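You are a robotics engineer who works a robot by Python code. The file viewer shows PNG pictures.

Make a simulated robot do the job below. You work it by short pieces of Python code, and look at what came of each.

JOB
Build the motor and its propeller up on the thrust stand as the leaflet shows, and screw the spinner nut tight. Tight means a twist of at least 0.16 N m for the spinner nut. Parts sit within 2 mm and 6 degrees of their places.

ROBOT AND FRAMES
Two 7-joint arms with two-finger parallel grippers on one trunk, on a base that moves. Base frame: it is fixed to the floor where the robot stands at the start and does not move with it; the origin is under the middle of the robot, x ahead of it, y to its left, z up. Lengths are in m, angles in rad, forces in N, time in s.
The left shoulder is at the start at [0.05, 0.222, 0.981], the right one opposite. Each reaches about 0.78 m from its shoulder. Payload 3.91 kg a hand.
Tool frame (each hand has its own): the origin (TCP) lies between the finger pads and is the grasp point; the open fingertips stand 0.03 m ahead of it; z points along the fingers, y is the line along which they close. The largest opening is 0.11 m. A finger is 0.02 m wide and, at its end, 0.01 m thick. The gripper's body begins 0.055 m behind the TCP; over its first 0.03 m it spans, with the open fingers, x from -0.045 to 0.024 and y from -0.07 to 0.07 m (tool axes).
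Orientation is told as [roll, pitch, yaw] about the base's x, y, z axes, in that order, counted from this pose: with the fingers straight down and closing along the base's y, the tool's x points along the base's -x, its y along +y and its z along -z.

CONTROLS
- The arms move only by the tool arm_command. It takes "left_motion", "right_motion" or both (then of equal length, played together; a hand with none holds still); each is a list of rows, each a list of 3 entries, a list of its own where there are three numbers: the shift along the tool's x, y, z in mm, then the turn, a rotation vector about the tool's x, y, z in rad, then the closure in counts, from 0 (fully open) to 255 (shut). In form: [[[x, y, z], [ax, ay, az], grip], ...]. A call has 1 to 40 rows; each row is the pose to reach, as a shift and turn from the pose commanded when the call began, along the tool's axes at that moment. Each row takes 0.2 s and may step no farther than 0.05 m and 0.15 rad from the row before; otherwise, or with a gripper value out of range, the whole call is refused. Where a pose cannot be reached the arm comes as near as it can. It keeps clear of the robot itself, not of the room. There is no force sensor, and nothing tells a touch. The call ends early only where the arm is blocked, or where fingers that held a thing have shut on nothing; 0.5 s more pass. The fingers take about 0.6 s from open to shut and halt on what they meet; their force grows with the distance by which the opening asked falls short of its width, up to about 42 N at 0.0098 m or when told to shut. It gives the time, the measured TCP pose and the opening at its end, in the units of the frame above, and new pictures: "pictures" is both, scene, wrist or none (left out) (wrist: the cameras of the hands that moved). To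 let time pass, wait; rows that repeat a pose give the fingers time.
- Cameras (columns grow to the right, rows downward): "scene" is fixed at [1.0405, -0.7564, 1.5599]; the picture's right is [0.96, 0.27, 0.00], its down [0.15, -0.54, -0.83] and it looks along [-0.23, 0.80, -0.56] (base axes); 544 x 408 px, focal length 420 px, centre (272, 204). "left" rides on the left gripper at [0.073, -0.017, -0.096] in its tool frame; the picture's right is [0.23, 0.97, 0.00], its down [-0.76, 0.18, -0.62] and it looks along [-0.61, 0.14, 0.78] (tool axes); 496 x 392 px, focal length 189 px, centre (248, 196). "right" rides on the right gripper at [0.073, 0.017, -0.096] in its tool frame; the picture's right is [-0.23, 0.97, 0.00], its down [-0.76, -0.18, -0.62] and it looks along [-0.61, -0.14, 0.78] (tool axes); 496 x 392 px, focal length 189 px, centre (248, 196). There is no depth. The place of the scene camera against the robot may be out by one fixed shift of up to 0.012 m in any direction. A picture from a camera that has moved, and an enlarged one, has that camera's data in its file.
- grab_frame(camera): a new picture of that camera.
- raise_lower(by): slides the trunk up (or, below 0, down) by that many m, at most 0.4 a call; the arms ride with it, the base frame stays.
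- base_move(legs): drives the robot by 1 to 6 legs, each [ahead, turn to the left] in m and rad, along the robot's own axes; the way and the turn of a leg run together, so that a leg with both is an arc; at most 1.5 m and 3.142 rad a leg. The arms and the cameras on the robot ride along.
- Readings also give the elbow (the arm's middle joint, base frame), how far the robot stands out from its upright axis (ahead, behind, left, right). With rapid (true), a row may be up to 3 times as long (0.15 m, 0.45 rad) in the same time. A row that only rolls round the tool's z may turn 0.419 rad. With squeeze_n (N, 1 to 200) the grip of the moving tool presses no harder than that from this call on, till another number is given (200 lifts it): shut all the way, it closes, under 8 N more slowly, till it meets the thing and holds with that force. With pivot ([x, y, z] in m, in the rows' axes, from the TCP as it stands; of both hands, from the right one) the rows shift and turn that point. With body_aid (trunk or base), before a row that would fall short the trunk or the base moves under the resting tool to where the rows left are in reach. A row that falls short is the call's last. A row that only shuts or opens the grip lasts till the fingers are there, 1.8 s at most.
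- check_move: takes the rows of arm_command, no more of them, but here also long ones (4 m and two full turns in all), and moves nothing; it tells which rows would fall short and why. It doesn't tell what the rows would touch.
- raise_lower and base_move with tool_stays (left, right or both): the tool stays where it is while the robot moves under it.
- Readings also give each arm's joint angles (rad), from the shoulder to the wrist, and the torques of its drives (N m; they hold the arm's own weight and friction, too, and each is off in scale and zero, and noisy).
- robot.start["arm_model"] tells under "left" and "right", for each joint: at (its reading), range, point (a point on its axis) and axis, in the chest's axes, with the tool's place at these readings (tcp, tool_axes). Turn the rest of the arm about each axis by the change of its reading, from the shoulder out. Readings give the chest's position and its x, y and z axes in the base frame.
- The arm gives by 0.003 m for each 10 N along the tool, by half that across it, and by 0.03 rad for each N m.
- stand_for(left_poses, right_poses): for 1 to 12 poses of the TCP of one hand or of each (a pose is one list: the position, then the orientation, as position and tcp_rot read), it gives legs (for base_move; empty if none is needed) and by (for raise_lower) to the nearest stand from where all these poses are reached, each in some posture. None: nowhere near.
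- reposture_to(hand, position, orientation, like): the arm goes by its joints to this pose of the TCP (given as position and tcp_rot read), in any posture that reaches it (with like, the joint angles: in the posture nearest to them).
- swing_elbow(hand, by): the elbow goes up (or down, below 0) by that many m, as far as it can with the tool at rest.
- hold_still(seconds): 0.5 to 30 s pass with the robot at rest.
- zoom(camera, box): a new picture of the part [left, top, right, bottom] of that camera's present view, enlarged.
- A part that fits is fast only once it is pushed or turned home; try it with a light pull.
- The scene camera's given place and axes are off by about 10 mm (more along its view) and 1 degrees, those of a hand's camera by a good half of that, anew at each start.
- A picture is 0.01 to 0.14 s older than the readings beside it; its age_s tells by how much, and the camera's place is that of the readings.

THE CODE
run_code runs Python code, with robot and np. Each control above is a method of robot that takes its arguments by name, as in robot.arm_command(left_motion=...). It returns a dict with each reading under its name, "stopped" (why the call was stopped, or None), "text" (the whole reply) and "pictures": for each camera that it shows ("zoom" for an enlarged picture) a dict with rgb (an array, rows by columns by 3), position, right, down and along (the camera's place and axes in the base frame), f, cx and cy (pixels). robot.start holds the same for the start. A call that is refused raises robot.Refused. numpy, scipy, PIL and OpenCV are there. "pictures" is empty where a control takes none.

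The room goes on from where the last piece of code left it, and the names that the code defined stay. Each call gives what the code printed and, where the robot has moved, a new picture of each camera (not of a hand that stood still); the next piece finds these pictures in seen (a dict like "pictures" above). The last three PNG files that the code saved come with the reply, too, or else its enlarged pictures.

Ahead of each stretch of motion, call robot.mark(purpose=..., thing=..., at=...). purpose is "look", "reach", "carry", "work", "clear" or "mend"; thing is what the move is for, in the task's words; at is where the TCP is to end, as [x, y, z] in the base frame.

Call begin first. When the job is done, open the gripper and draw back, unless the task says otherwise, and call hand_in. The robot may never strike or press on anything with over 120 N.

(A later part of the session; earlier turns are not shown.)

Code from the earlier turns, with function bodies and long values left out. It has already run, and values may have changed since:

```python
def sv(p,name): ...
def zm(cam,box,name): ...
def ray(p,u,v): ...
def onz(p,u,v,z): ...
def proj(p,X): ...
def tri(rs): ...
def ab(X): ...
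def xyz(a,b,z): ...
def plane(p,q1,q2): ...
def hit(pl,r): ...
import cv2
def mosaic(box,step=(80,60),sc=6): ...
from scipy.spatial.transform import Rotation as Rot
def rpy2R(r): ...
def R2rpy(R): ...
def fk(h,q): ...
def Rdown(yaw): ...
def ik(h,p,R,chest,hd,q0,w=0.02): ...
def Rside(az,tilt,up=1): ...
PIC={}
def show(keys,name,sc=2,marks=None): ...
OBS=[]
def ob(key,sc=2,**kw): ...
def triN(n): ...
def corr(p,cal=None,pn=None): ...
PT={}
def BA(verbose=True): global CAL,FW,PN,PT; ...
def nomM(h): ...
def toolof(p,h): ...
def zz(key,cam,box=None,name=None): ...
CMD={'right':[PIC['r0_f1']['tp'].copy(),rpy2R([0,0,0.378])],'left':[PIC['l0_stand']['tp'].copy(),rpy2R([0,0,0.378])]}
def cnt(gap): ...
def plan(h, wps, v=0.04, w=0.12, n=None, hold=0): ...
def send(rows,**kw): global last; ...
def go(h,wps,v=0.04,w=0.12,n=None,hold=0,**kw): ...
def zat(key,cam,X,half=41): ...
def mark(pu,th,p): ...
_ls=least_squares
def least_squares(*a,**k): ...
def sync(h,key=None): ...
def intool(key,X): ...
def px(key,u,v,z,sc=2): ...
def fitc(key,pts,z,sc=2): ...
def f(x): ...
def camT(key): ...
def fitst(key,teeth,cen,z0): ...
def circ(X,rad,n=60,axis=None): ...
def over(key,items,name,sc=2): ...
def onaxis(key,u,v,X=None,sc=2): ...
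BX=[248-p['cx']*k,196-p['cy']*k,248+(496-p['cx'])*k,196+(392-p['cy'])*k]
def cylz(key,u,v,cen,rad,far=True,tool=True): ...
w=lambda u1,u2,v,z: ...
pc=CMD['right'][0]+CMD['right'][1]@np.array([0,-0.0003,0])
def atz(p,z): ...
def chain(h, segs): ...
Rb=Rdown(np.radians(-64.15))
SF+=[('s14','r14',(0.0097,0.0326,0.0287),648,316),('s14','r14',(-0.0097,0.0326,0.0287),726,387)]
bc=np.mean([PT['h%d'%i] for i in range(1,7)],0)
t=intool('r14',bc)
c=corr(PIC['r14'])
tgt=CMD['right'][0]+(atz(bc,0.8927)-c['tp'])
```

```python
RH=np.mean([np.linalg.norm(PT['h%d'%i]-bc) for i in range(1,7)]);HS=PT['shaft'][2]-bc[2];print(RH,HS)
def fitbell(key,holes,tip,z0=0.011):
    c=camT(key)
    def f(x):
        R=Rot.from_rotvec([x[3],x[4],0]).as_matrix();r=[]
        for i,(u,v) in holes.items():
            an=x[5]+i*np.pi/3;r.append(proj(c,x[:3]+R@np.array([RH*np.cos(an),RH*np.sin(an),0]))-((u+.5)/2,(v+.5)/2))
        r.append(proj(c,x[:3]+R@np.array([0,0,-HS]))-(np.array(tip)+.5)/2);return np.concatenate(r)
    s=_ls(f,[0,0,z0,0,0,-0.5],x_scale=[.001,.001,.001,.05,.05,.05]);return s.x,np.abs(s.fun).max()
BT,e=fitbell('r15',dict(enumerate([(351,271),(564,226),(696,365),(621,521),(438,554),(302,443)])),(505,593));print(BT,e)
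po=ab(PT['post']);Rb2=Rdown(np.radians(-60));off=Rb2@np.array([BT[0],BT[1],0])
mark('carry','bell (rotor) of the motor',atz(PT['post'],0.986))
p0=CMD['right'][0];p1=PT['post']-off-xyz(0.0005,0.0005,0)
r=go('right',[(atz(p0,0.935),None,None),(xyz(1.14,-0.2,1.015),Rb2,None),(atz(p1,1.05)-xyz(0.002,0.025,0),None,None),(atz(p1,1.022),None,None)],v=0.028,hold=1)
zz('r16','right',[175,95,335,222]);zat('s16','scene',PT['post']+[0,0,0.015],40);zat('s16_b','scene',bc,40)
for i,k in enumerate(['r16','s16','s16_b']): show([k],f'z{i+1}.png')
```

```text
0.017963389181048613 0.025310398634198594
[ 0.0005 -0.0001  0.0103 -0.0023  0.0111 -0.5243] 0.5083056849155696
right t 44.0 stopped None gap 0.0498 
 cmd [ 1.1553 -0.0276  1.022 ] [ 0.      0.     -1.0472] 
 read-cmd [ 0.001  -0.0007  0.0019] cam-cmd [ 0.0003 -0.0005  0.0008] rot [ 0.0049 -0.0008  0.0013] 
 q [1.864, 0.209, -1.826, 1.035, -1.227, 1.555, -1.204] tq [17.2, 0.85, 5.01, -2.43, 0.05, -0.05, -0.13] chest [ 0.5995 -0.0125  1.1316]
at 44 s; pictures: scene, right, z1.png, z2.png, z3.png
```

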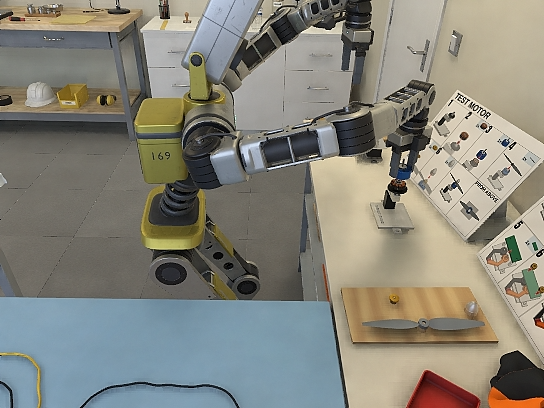

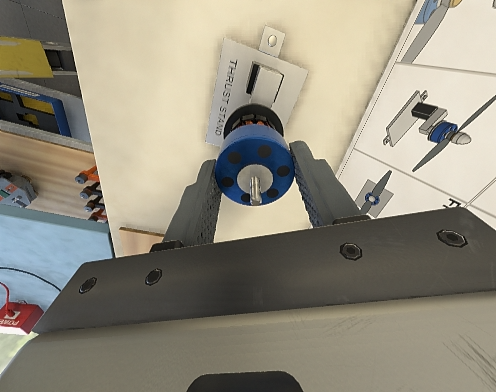

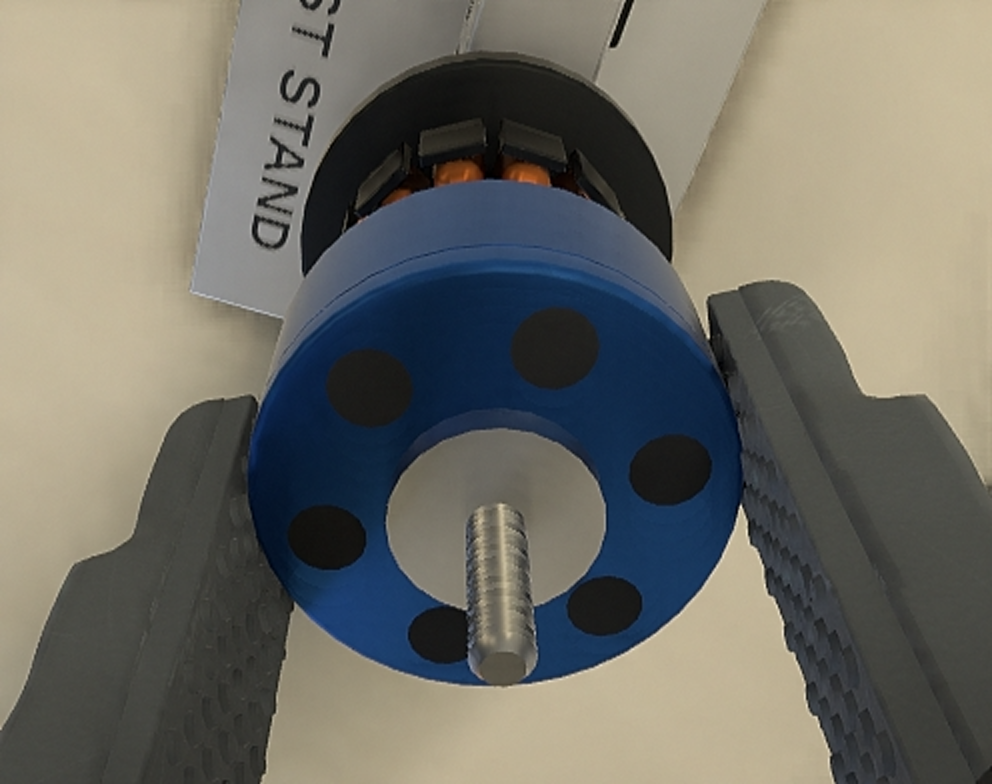

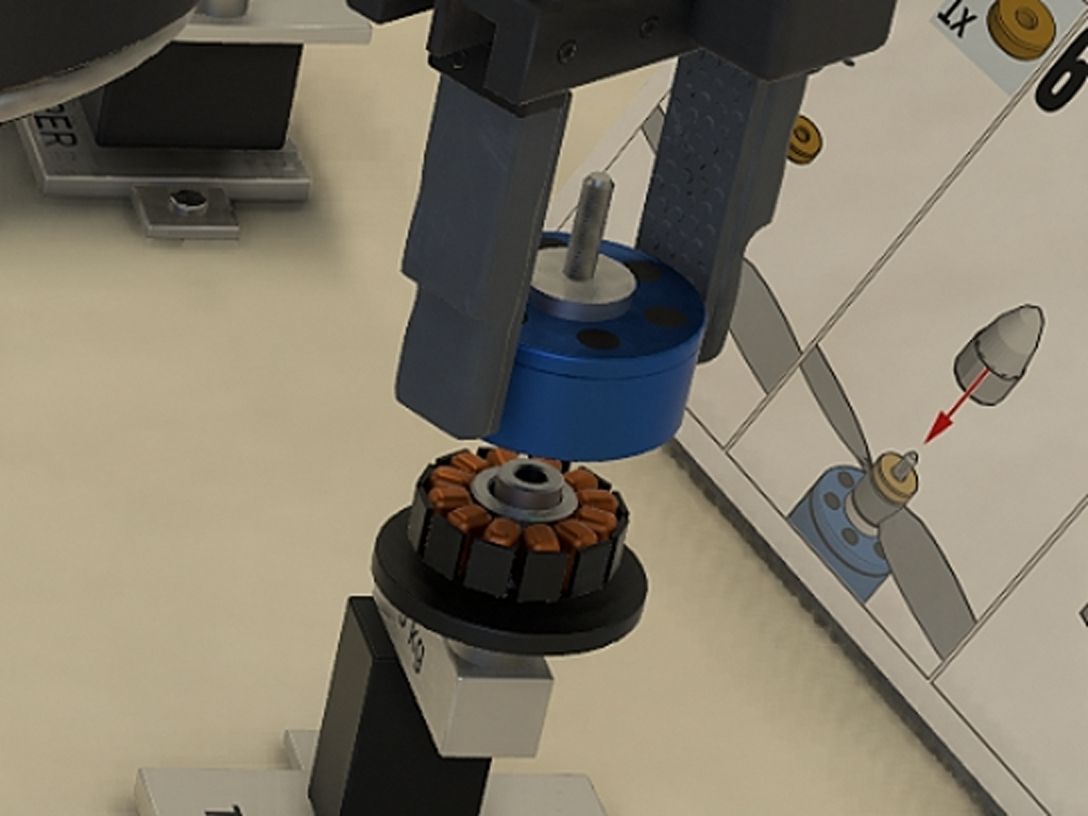

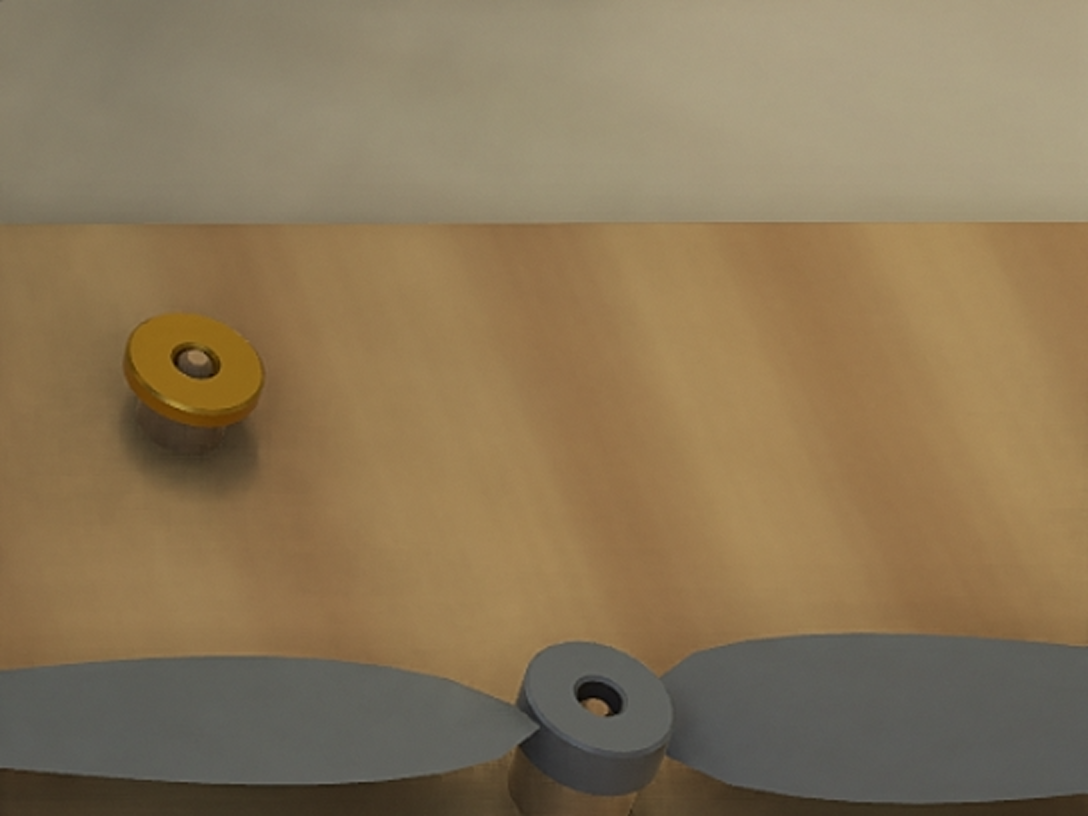

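```python
zz('r16_a','right',[185,22,335,140]);zat('l16','left',PT['post']+[0,0,0.03],41)
for i,k in enumerate(['r16_a','l16']): show([k],f'z{i+1}.png')
```

```text
at 44 s; pictures: z1.png, z2.png
```

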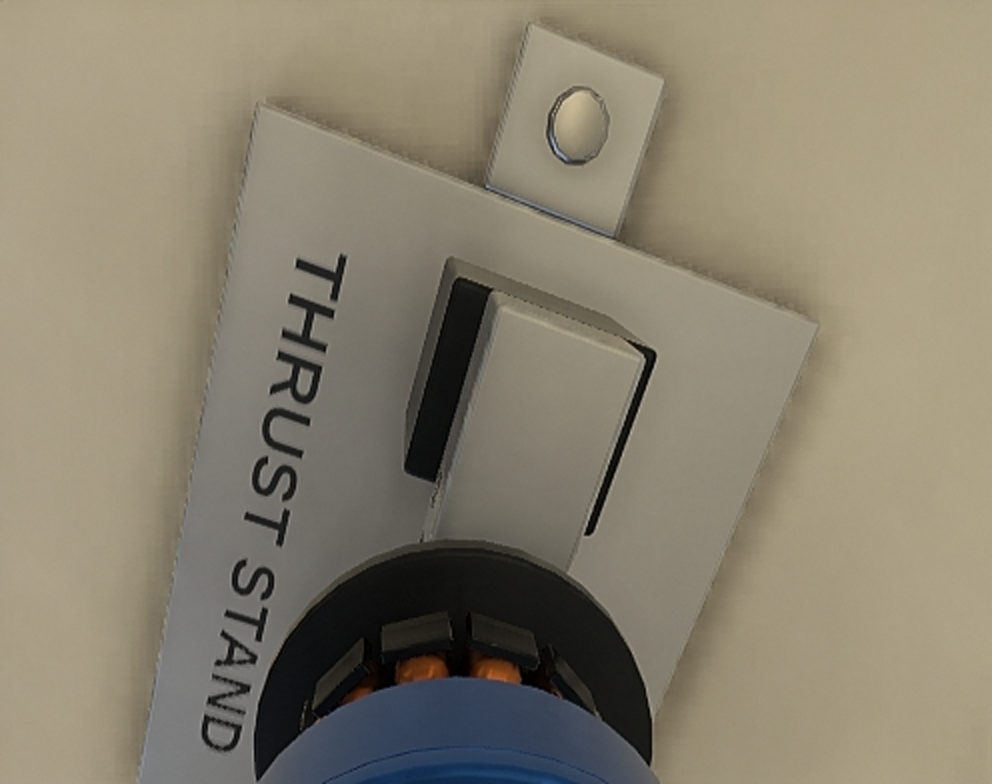

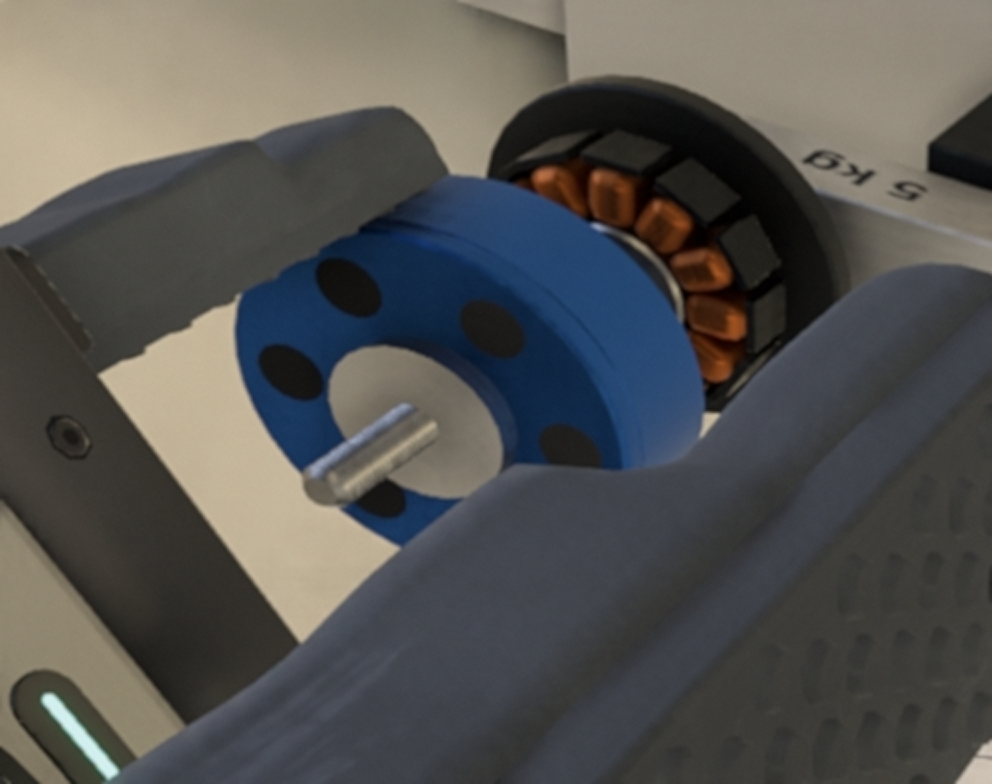

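```python
ob('r16_a',c_nl=(260,102),c_fl=(820,323),bolt_l=(579,123));ob('r16',c_nr=(190,293),g2=(369,388),g3=(555,348),g4=(671,470),g5=(605,606),g6=(445,634),g1=(327,537),gs=(503,669))
ob('s16',gs=(599,177),g6=(598,339),g5=(666,317),post=(530,474))
def track(src,dst,names,R=22):
    A=cv2.cvtColor(np.asarray(PIC[src]['rgb']).astype(np.uint8),cv2.COLOR_RGB2GRAY);B=cv2.cvtColor(np.asarray(PIC[dst]['rgb']).astype(np.uint8),cv2.COLOR_RGB2GRAY)
    O=[o for o in OBS if o[0]==src and o[1] in names];P=np.float32([[o[2]-.5,o[3]-.5] for o in O]).reshape(-1,1,2)
    Q,st,er=cv2.calcOpticalFlowPyrLK(A,B,P,None,winSize=(2*R+1,2*R+1),maxLevel=1)
    for o,q in zip(O,Q[:,0]): OBS.append((dst,o[1],float(q[0])+.5,float(q[1])+.5))
    print('track',(Q-P)[:,0].round(2).tolist())
zz('l16_s','left',[108,80,194,148]);track('l0_stand','l16_s',['c_nr','c_nl','bolt_l','col_b'])
ob('l16',gs=(320,488),g1=(349,287),g2=(493,328),g6=(291,373))
BA(False)
def axisinfo(pre):
    a=ab((PT[pre+'2']+PT[pre+'5'])/2);print('centre',a,'tip',ab(PT[pre+'s']),'post',ab(PT['post']))
axisinfo('g')
BT,e=fitbell('r16',dict(enumerate([(369,388),(555,348),(671,470),(605,606),(445,634),(327,537)])),(503,669));print(BT,e)
c=corr(PIC['r16']);ctr=c['tp']+c['tR']@BT[:3];axb=c['tR']@Rot.from_rotvec([BT[3],BT[4],0]).apply([0,0,-1]);print(ab(ctr),ab(axb),'bottom',ab(ctr-0.024*axb),intool('r16',PT['post']))
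P0=PT['post'];it=[(P0,0.0065,(0,255,0)),(P0-[0,0,0.0205],0.0266,(0,255,0)),(ctr,0.0249,(255,0,0)),(ctr-0.024*axb,0.025,(255,0,0))]
for i,k in enumerate(['r16','s16','l16']): over(k,it,f'z{i+1}.png')
```

```text
track [[-117.33000183105469, -19.459999084472656], [-0.10999999940395355, -0.9300000071525574], [-0.38999998569488525, -1.149999976158142], [-0.009999999776482582, -1.4500000476837158]]
centre [ 1.1544 -0.025   1.0132] tip [ 1.1536 -0.0255  1.0368] post [ 1.1545 -0.028   0.9732]
[ 0.0007 -0.0002  0.0105 -0.0098  0.0084 -0.5261] 0.310215413481842
[ 1.1548 -0.0267  1.0096] [-0.0061 -0.0094  0.9999] bottom [ 1.1549 -0.0265  0.9856] [-0.0002 -0.0011  0.0468]
at 44 s; pictures: z1.png, z2.png, z3.png
```

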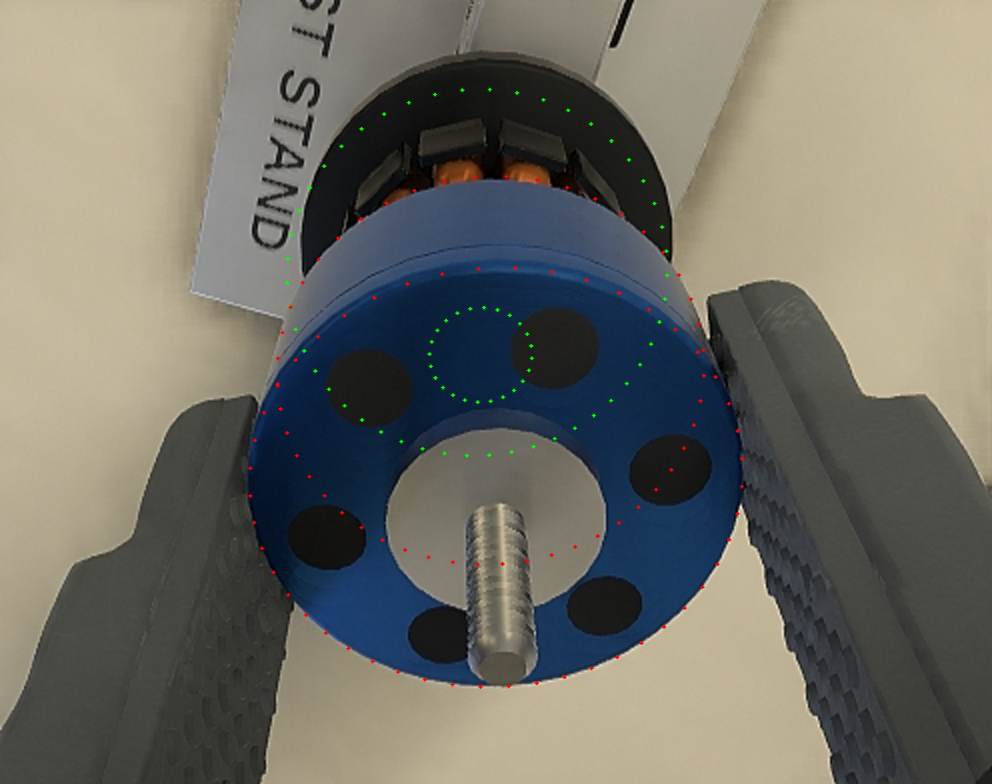

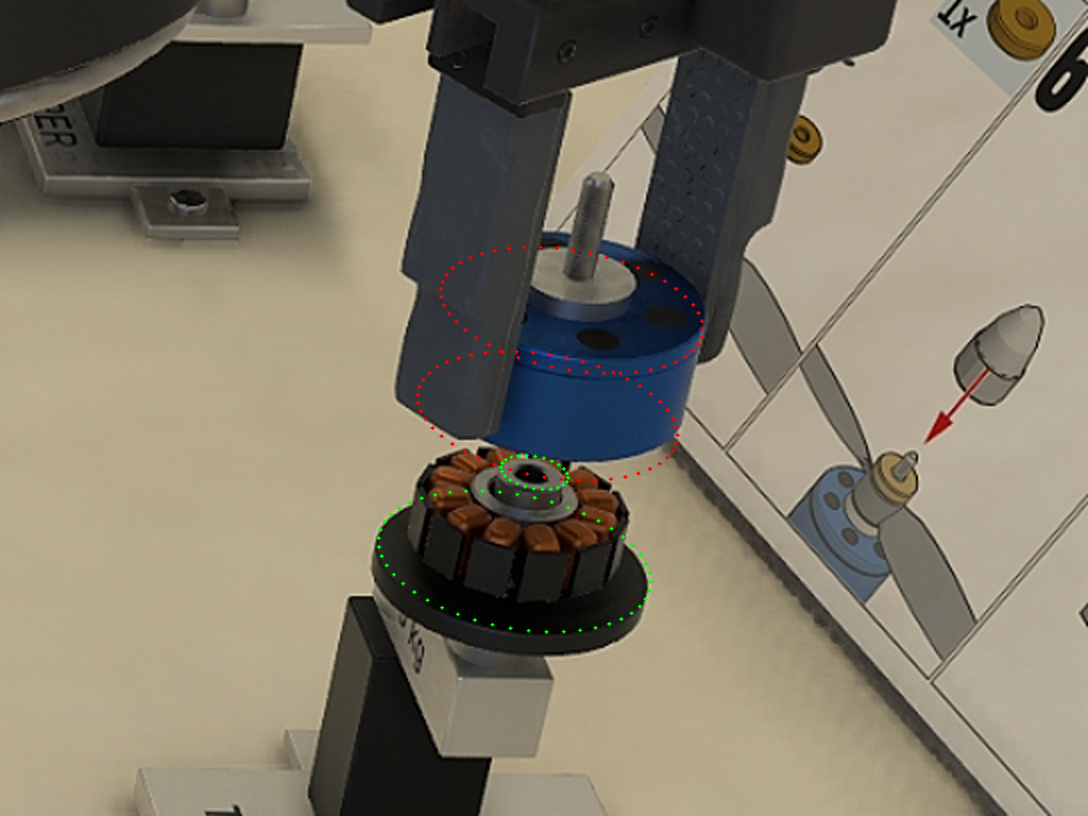

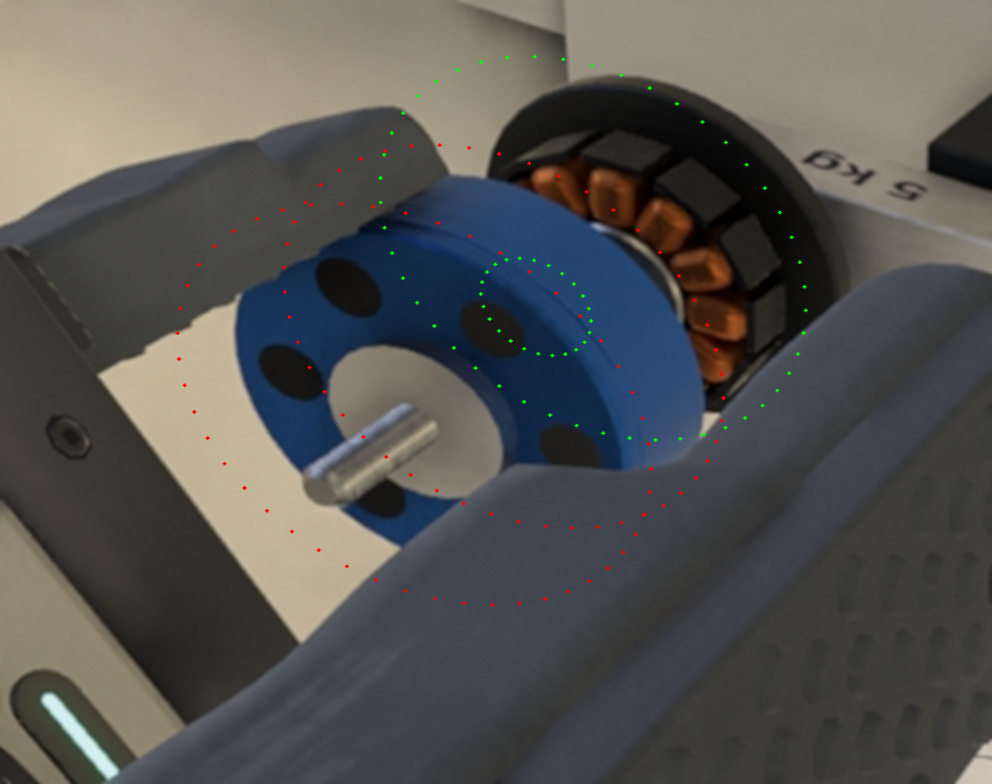

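```python
OBS[:]=[o for o in OBS if not(o[0]=='l16_s' and o[1]=='c_nr')]
BA(False);BA(False);axisinfo('g')
BT,e=fitbell('r16',dict(enumerate([(369,388),(555,348),(671,470),(605,606),(445,634),(327,537)])),(503,669));print(BT,e)
c=corr(PIC['r16']);ctr=c['tp']+c['tR']@BT[:3];axb=c['tR']@Rot.from_rotvec([BT[3],BT[4],0]).apply([0,0,-1]);print(ab(ctr),ab(axb),'bottom',ab(ctr-0.024*axb),intool('r16',PT['post']),ab(c['tp']-CMD['right'][0]))
P0=PT['post'];it=[(P0,0.0065,(0,255,0)),(P0-[0,0,0.0205],0.0266,(0,255,0)),(ctr,0.0249,(255,0,0)),(ctr-0.024*axb,0.025,(255,0,0))]
for i,k in enumerate(['r16','s16','l16']): over(k,it,f'z{i+1}.png')
```

```text
centre [ 1.1554 -0.028   1.0127] tip [ 1.1552 -0.0283  1.0383] post [ 1.1555 -0.0265  0.9702]
[ 0.0006 -0.      0.0102 -0.0059  0.0128 -0.5249] 0.31021541926639884
[ 1.1553 -0.0279  1.0128] [ 0.0004 -0.0187  0.9998] bottom [ 1.1553 -0.0275  0.9888] [0.0016 0.0007 0.0528] [ 0.0003 -0.001   0.001 ]
at 44 s; pictures: z1.png, z2.png, z3.png
```

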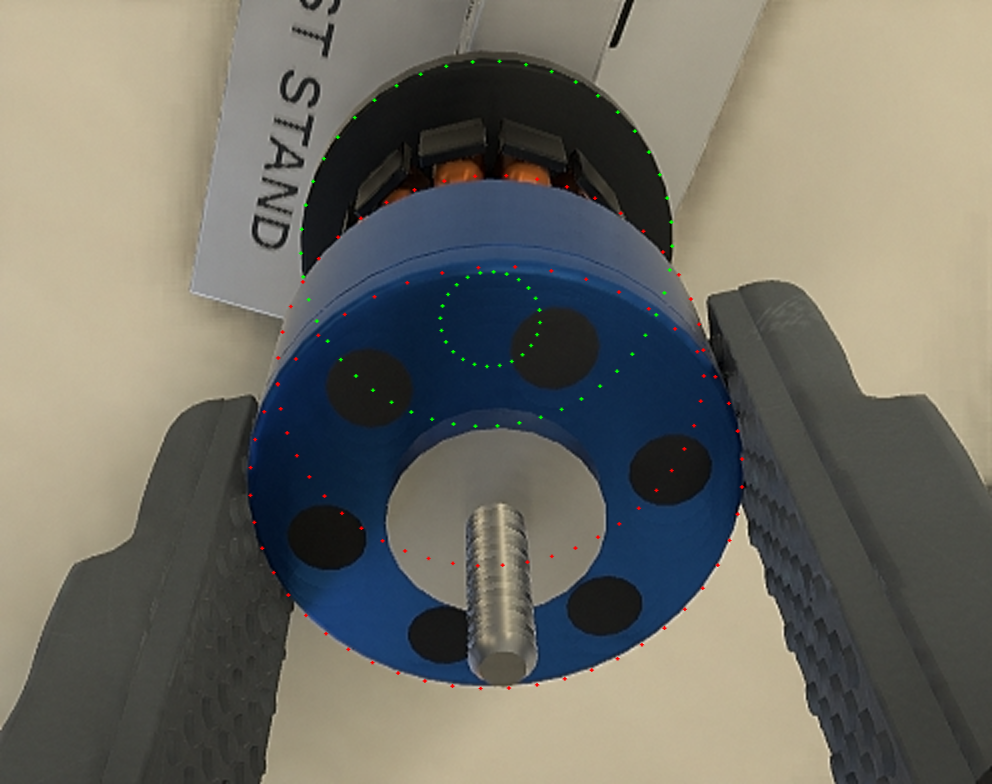

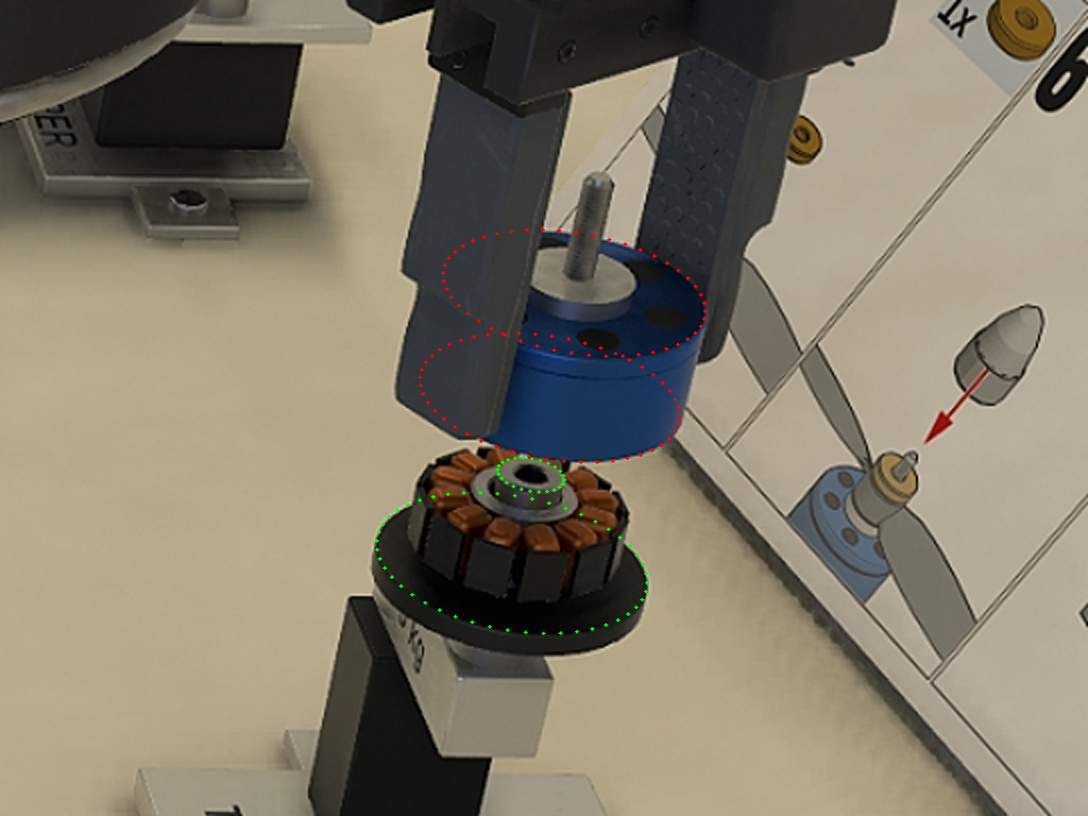

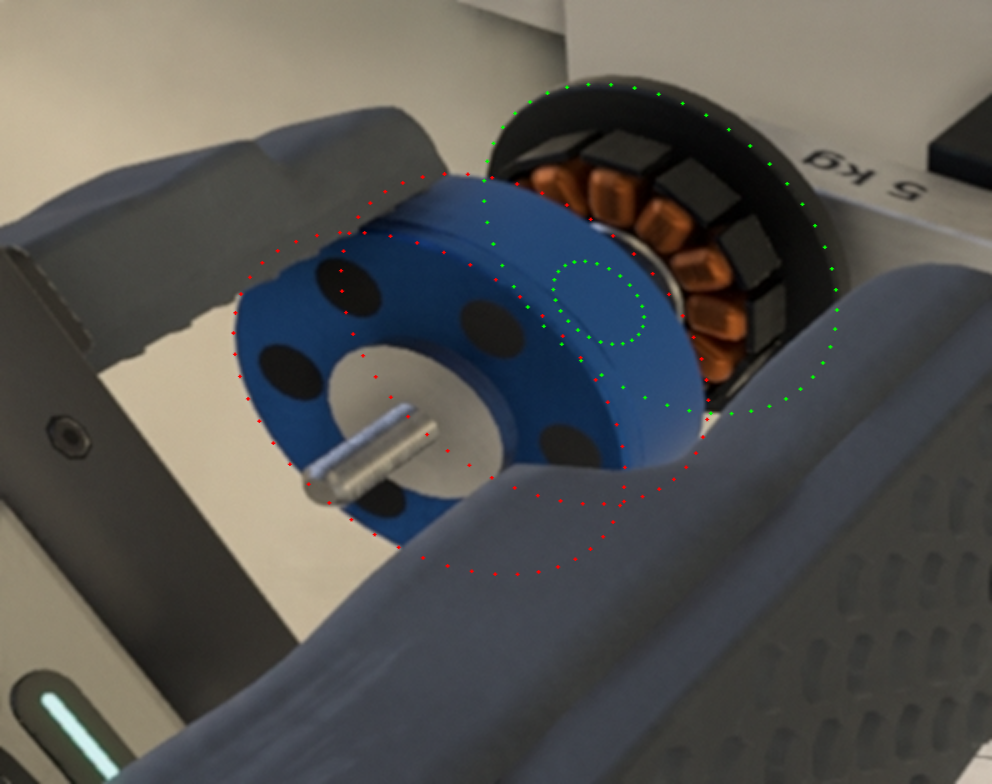

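```python
p1=CMD['right'][0]+xyz(0.0,0.0006,0)
Rb3=Rot.from_rotvec(xyz(-0.005,0,0)).as_matrix()@Rb2
r=go('right',[(atz(p1,1.0065),Rb3,None)],n=3,hold=1)
def autoloc(src,dst,names,R=16):
    cs=corr(PIC[src]);cd=corr(PIC[dst]);g=lambda k:cv2.cvtColor(np.asarray(PIC[k]['rgb']).astype(np.uint8),cv2.COLOR_RGB2GRAY).astype(np.float32)
    A,B=g(src),g(dst)
    for o in [o for o in OBS if o[0]==src and o[1] in names]:
        X=onz(cs,o[2],o[3],PT[o[1]][2]);Q=X+np.array([[.01,.01,0],[-.01,.01,0],[-.01,-.01,0],[.01,-.01,0]])
        H=cv2.getPerspectiveTransform(np.float32(proj(cs,Q)-.5),np.float32(proj(cd,Q)-.5));W=cv2.warpPerspective(A,H,B.shape[::-1],flags=cv2.INTER_CUBIC,borderMode=cv2.BORDER_REPLICATE)
        u,v=proj(cd,X);iu,iv=int(u),int(v);S_=14
        if min(iu,iv)<R+S_ or iu+R+S_>=B.shape[1] or iv+R+S_>=B.shape[0]: print(o[1],'out');continue
        m=cv2.matchTemplate(B[iv-R-S_:iv+R+S_+1,iu-R-S_:iu+R+S_+1],W[iv-R:iv+R+1,iu-R:iu+R+1],cv2.TM_CCOEFF_NORMED);j,i=np.unravel_index(m.argmax(),m.shape)
        if m.max()<0.75 or not(0<i<2*S_ and 0<j<2*S_): print(o[1],'bad',m.max());continue
        du=i-S_+0.5*(m[j,i-1]-m[j,i+1])/(m[j,i-1]-2*m[j,i]+m[j,i+1]);dv=j-S_+0.5*(m[j-1,i]-m[j+1,i])/(m[j-1,i]-2*m[j,i]+m[j+1,i])
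        print(o[1],round(float(m.max()),2),round(float(du),1),round(float(dv),1),end='; ');OBS.append((dst,o[1],float(u+du),float(v+dv)))
zz('r17_a','right',[180,15,340,142]);zz('r17','right',[175,95,335,222]);zat('s17','scene',PT['post']+[0,0,0.015],40)
autoloc('r16_a','r17_a',['c_nl','c_fl','bolt_l']);autoloc('r16','r17',['c_nr'])
BA(False)
c=corr(PIC['r17']);ctr=c['tp']+c['tR']@BT[:3];axb=c['tR']@Rot.from_rotvec([BT[3],BT[4],0]).apply([0,0,-1]);print(ab(ctr),ab(axb),'bottom',ab(ctr-0.024*axb),ab(PT['post']),ab(c['tp']-CMD['right'][0]))
P0=PT['post'];it=[(P0,0.0065,(0,255,0)),(P0-[0,0,0.0205],0.0266,(0,255,0)),(ctr,0.0249,(255,0,0)),(ctr-0.024*axb,0.025,(255,0,0)),(ctr+HS*axb,0.002,(255,0,0))]
for i,k in enumerate(['r17','s17']): over(k,it,f'z{i+1}.png')
```

```text
right t 45.1 stopped None gap 0.0498 
 cmd [ 1.1553 -0.027   1.0065] [-0.0025 -0.0043 -1.0472] 
 read-cmd [-0.0009  0.0006  0.0011] cam-cmd [-0.0003  0.      0.0005] rot [ 0.0028 -0.0014  0.0005] 
 q [1.84, 0.206, -1.836, 1.047, -1.243, 1.529, -1.192] tq [16.78, 0.38, 5.0, -2.15, -0.02, -0.03, -0.04] chest [ 0.5995 -0.0125  1.1316]
c_nl 0.88 -0.1 0.2; c_fl 0.94 0.2 0.6; bolt_l 0.91 0.1 0.4; c_nr 0.93 -0.2 0.1; [ 1.1546 -0.0264  0.9967] [-0.0001 -0.0119  0.9999] bottom [ 1.1546 -0.0261  0.9728] [ 1.1555 -0.0266  0.9702] [-0.0004  0.0001  0.0004]
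at 45 s; pictures: scene, right, z1.png, z2.png
```

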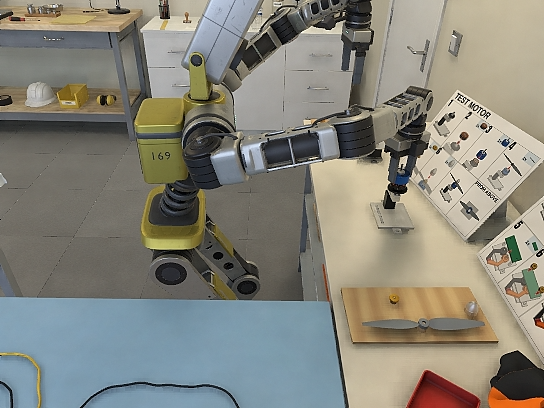

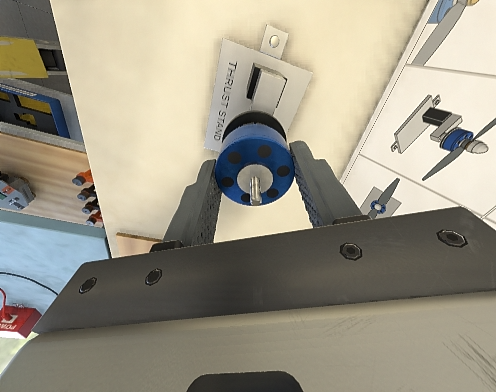

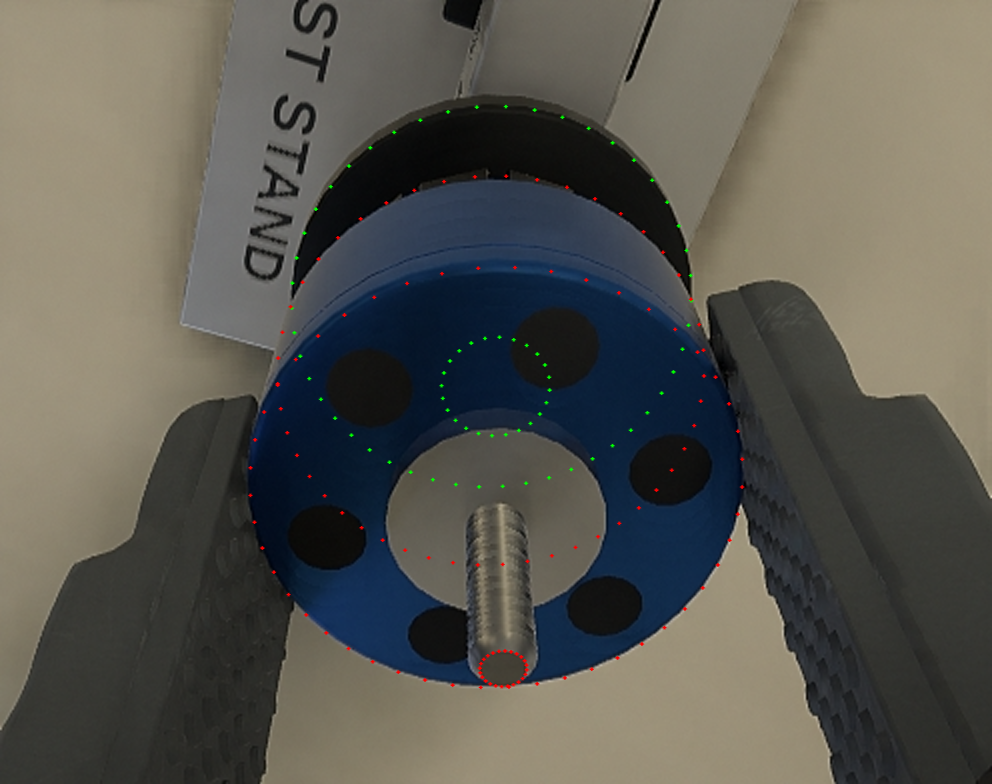

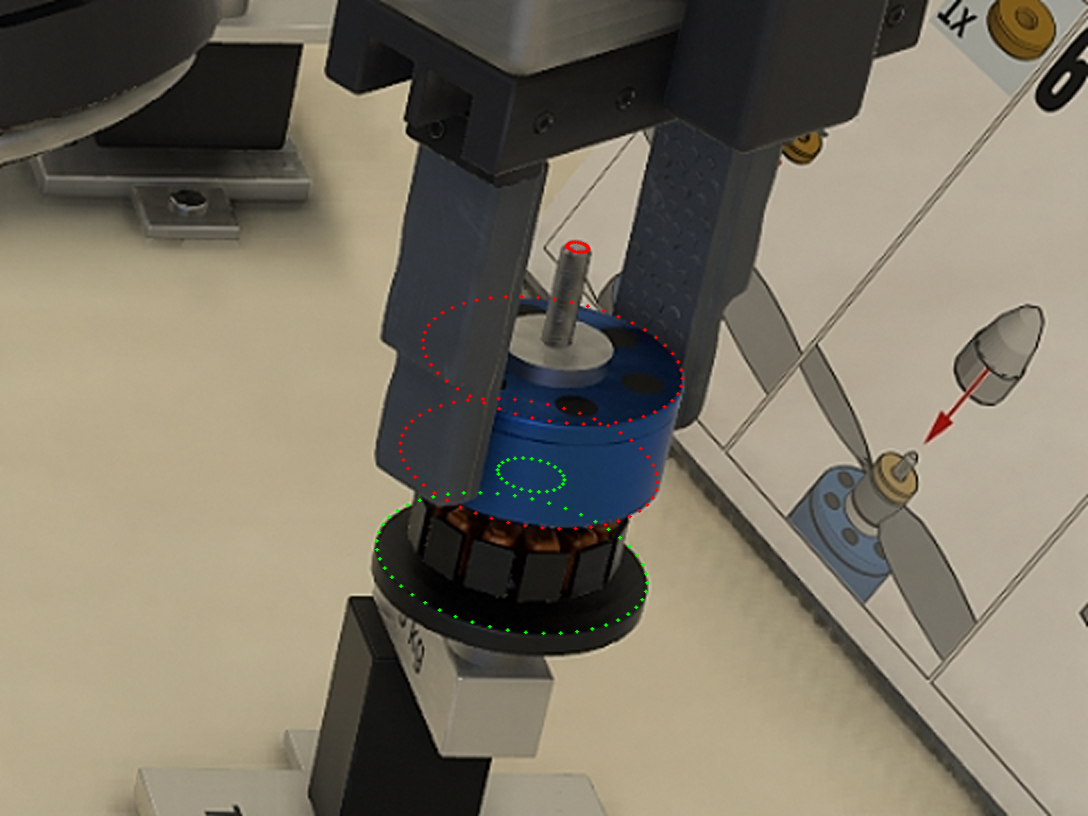

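```python
p1=CMD['right'][0]+xyz(0.0008,-0.0004,0)
r=go('right',[(atz(p1,1.005),None,None),(atz(p1,0.982),None,None)],v=0.005,hold=1)
def bellnow(n):
    zz(f'r{n}_a','right',[180,15,340,142]);zz(f'r{n}','right',[175,95,335,222]);zat(f's{n}','scene',PT['post']+[0,0,0.015],40)
    autoloc('r16_a',f'r{n}_a',['c_nl','c_fl','bolt_l']);autoloc('r16',f'r{n}',['c_nr']);BA(False)
    c=corr(PIC[f'r{n}']);ctr=c['tp']+c['tR']@BT[:3];axb=c['tR']@Rot.from_rotvec([BT[3],BT[4],0]).apply([0,0,-1]);print(ab(ctr),ab(axb),'bottom',ab(ctr-0.024*axb),ab(PT['post']),ab(c['tp']-CMD['right'][0]))
    P0=PT['post'];it=[(P0-[0,0,0.0205],0.0266,(0,255,0)),(ctr,0.0249,(255,0,0)),(ctr+HS*axb,0.002,(255,0,0))]
    for i,k in enumerate([f'r{n}',f's{n}']): over(k,it,f'z{i+1}.png')
bellnow(18)
```

```text
right t 46.8 stopped None gap 0.0498 
 cmd [ 1.1561 -0.0274  0.982 ] [-0.0025 -0.0043 -1.0472] 
 read-cmd [-0.0008  0.0011  0.0037] cam-cmd [-0.0006  0.001   0.0025] rot [ 0.0028 -0.003   0.0002] 
 q [1.803, 0.213, -1.848, 1.063, -1.265, 1.489, -1.185] tq [14.85, -0.07, 4.04, -1.63, 0.1, 0.15, -0.08] chest [ 0.5991 -0.0124  1.1317]
c_nl 0.91 1.0 -3.2; c_fl 0.93 0.9 -2.7; bolt_l 0.96 0.9 -3.1; c_nr 0.86 -3.3 -3.0; [ 1.1554 -0.0265  0.9743] [-0.0018 -0.0117  0.9999] bottom [ 1.1555 -0.0262  0.9503] [ 1.1555 -0.0265  0.9702] [-0.0004  0.0004  0.0025]
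at 47 s; pictures: scene, right, z1.png, z2.png
```

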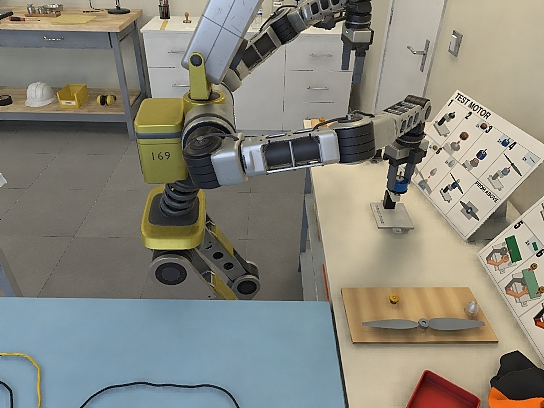

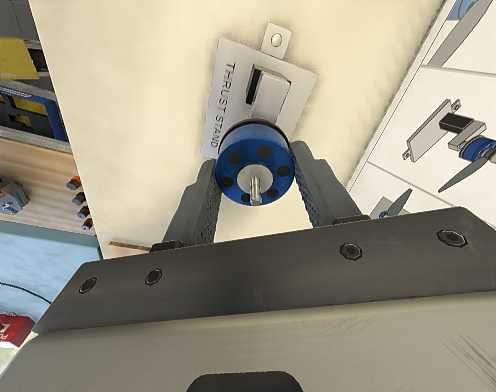

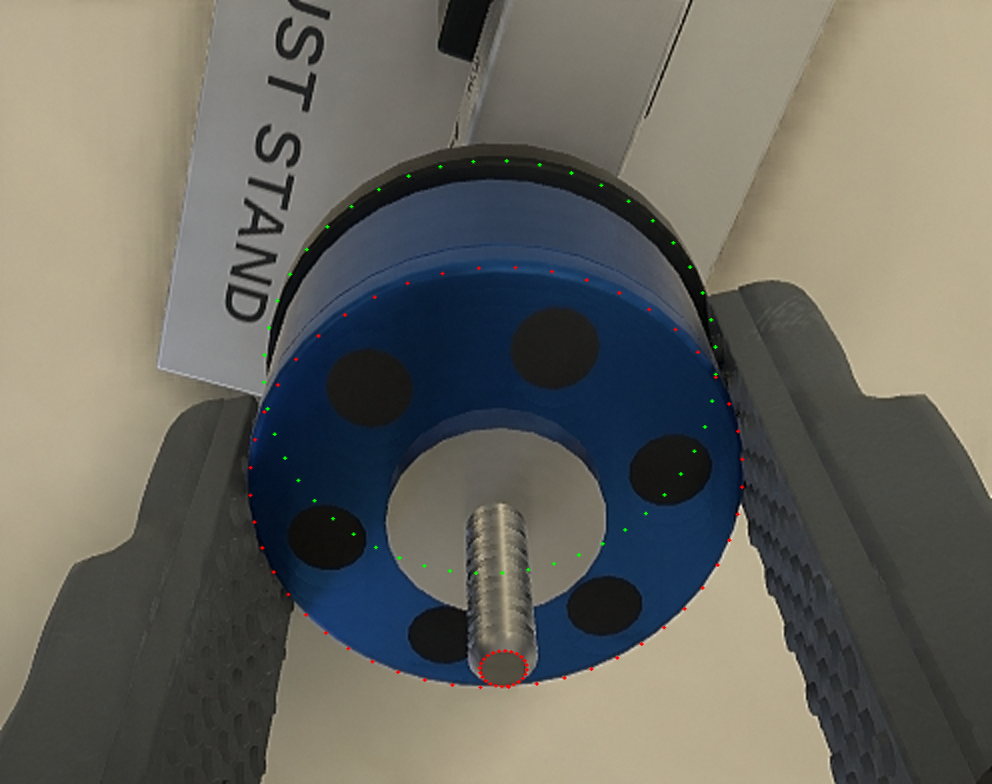

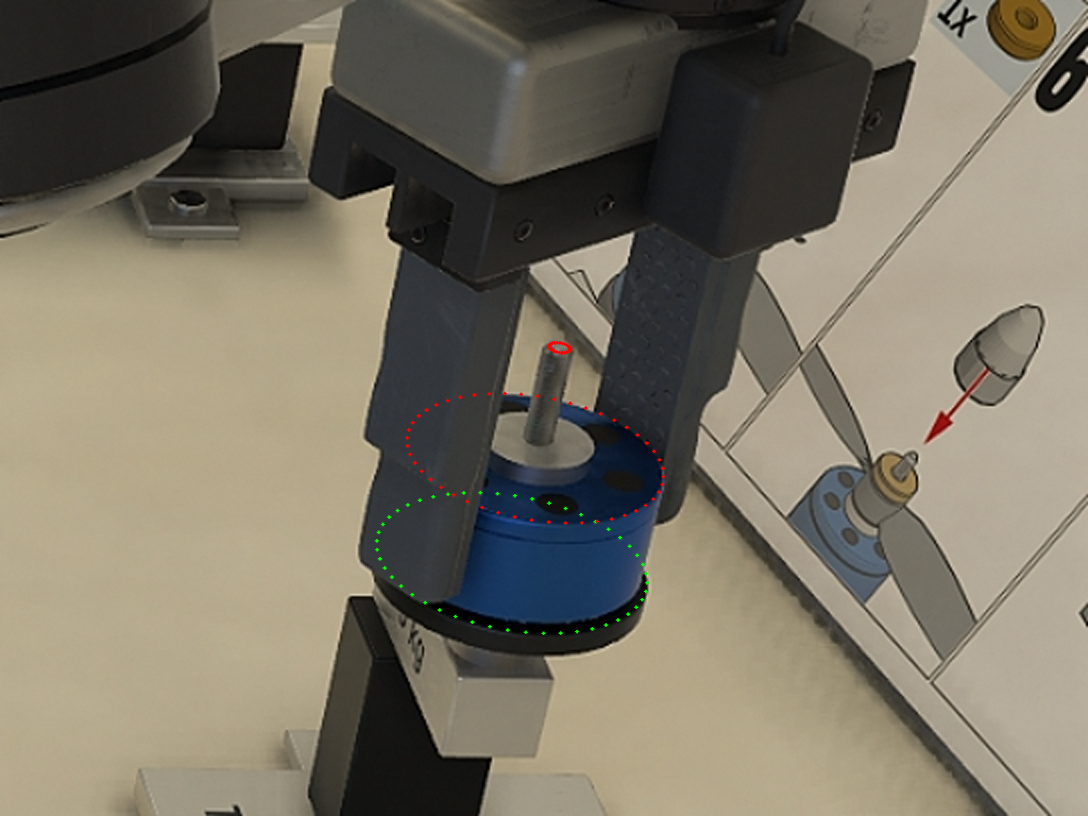

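```python
mark('work','bell (rotor) of the motor',atz(p1,0.9845))
r=send({'right':chain('right',[([(atz(p1,0.975),None,None)],dict(n=2,hold=2)),([(atz(p1,0.9858),None,None)],dict(n=3,hold=1))])})
bellnow(19)
```

```text
right t 48.5 stopped None gap 0.0498 
 cmd [ 1.1561 -0.0274  0.9858] [-0.0025 -0.0043 -1.0472] 
 read-cmd [0.0015 0.0005 0.0003] cam-cmd [ 0.0009  0.0007 -0.0002] rot [0.001  0.0014 0.0013] 
 q [1.803, 0.209, -1.845, 1.054, -1.264, 1.496, -1.19] tq [17.63, 0.26, 5.25, -3.22, -0.2, 0.09, -0.13] chest [ 0.5994 -0.0123  1.1313]
c_nl 0.91 2.0 0.0; c_fl 0.93 2.2 0.1; bolt_l 0.94 2.2 0.1; c_nr 0.86 -1.9 -0.3; [ 1.1564 -0.0263  0.975 ] [ 0.0028 -0.0101  0.9999] bottom [ 1.1563 -0.0261  0.951 ] [ 1.1555 -0.0264  0.9702] [ 0.0006  0.0006 -0.0007]
at 49 s; pictures: scene, z1.png, z2.png
```

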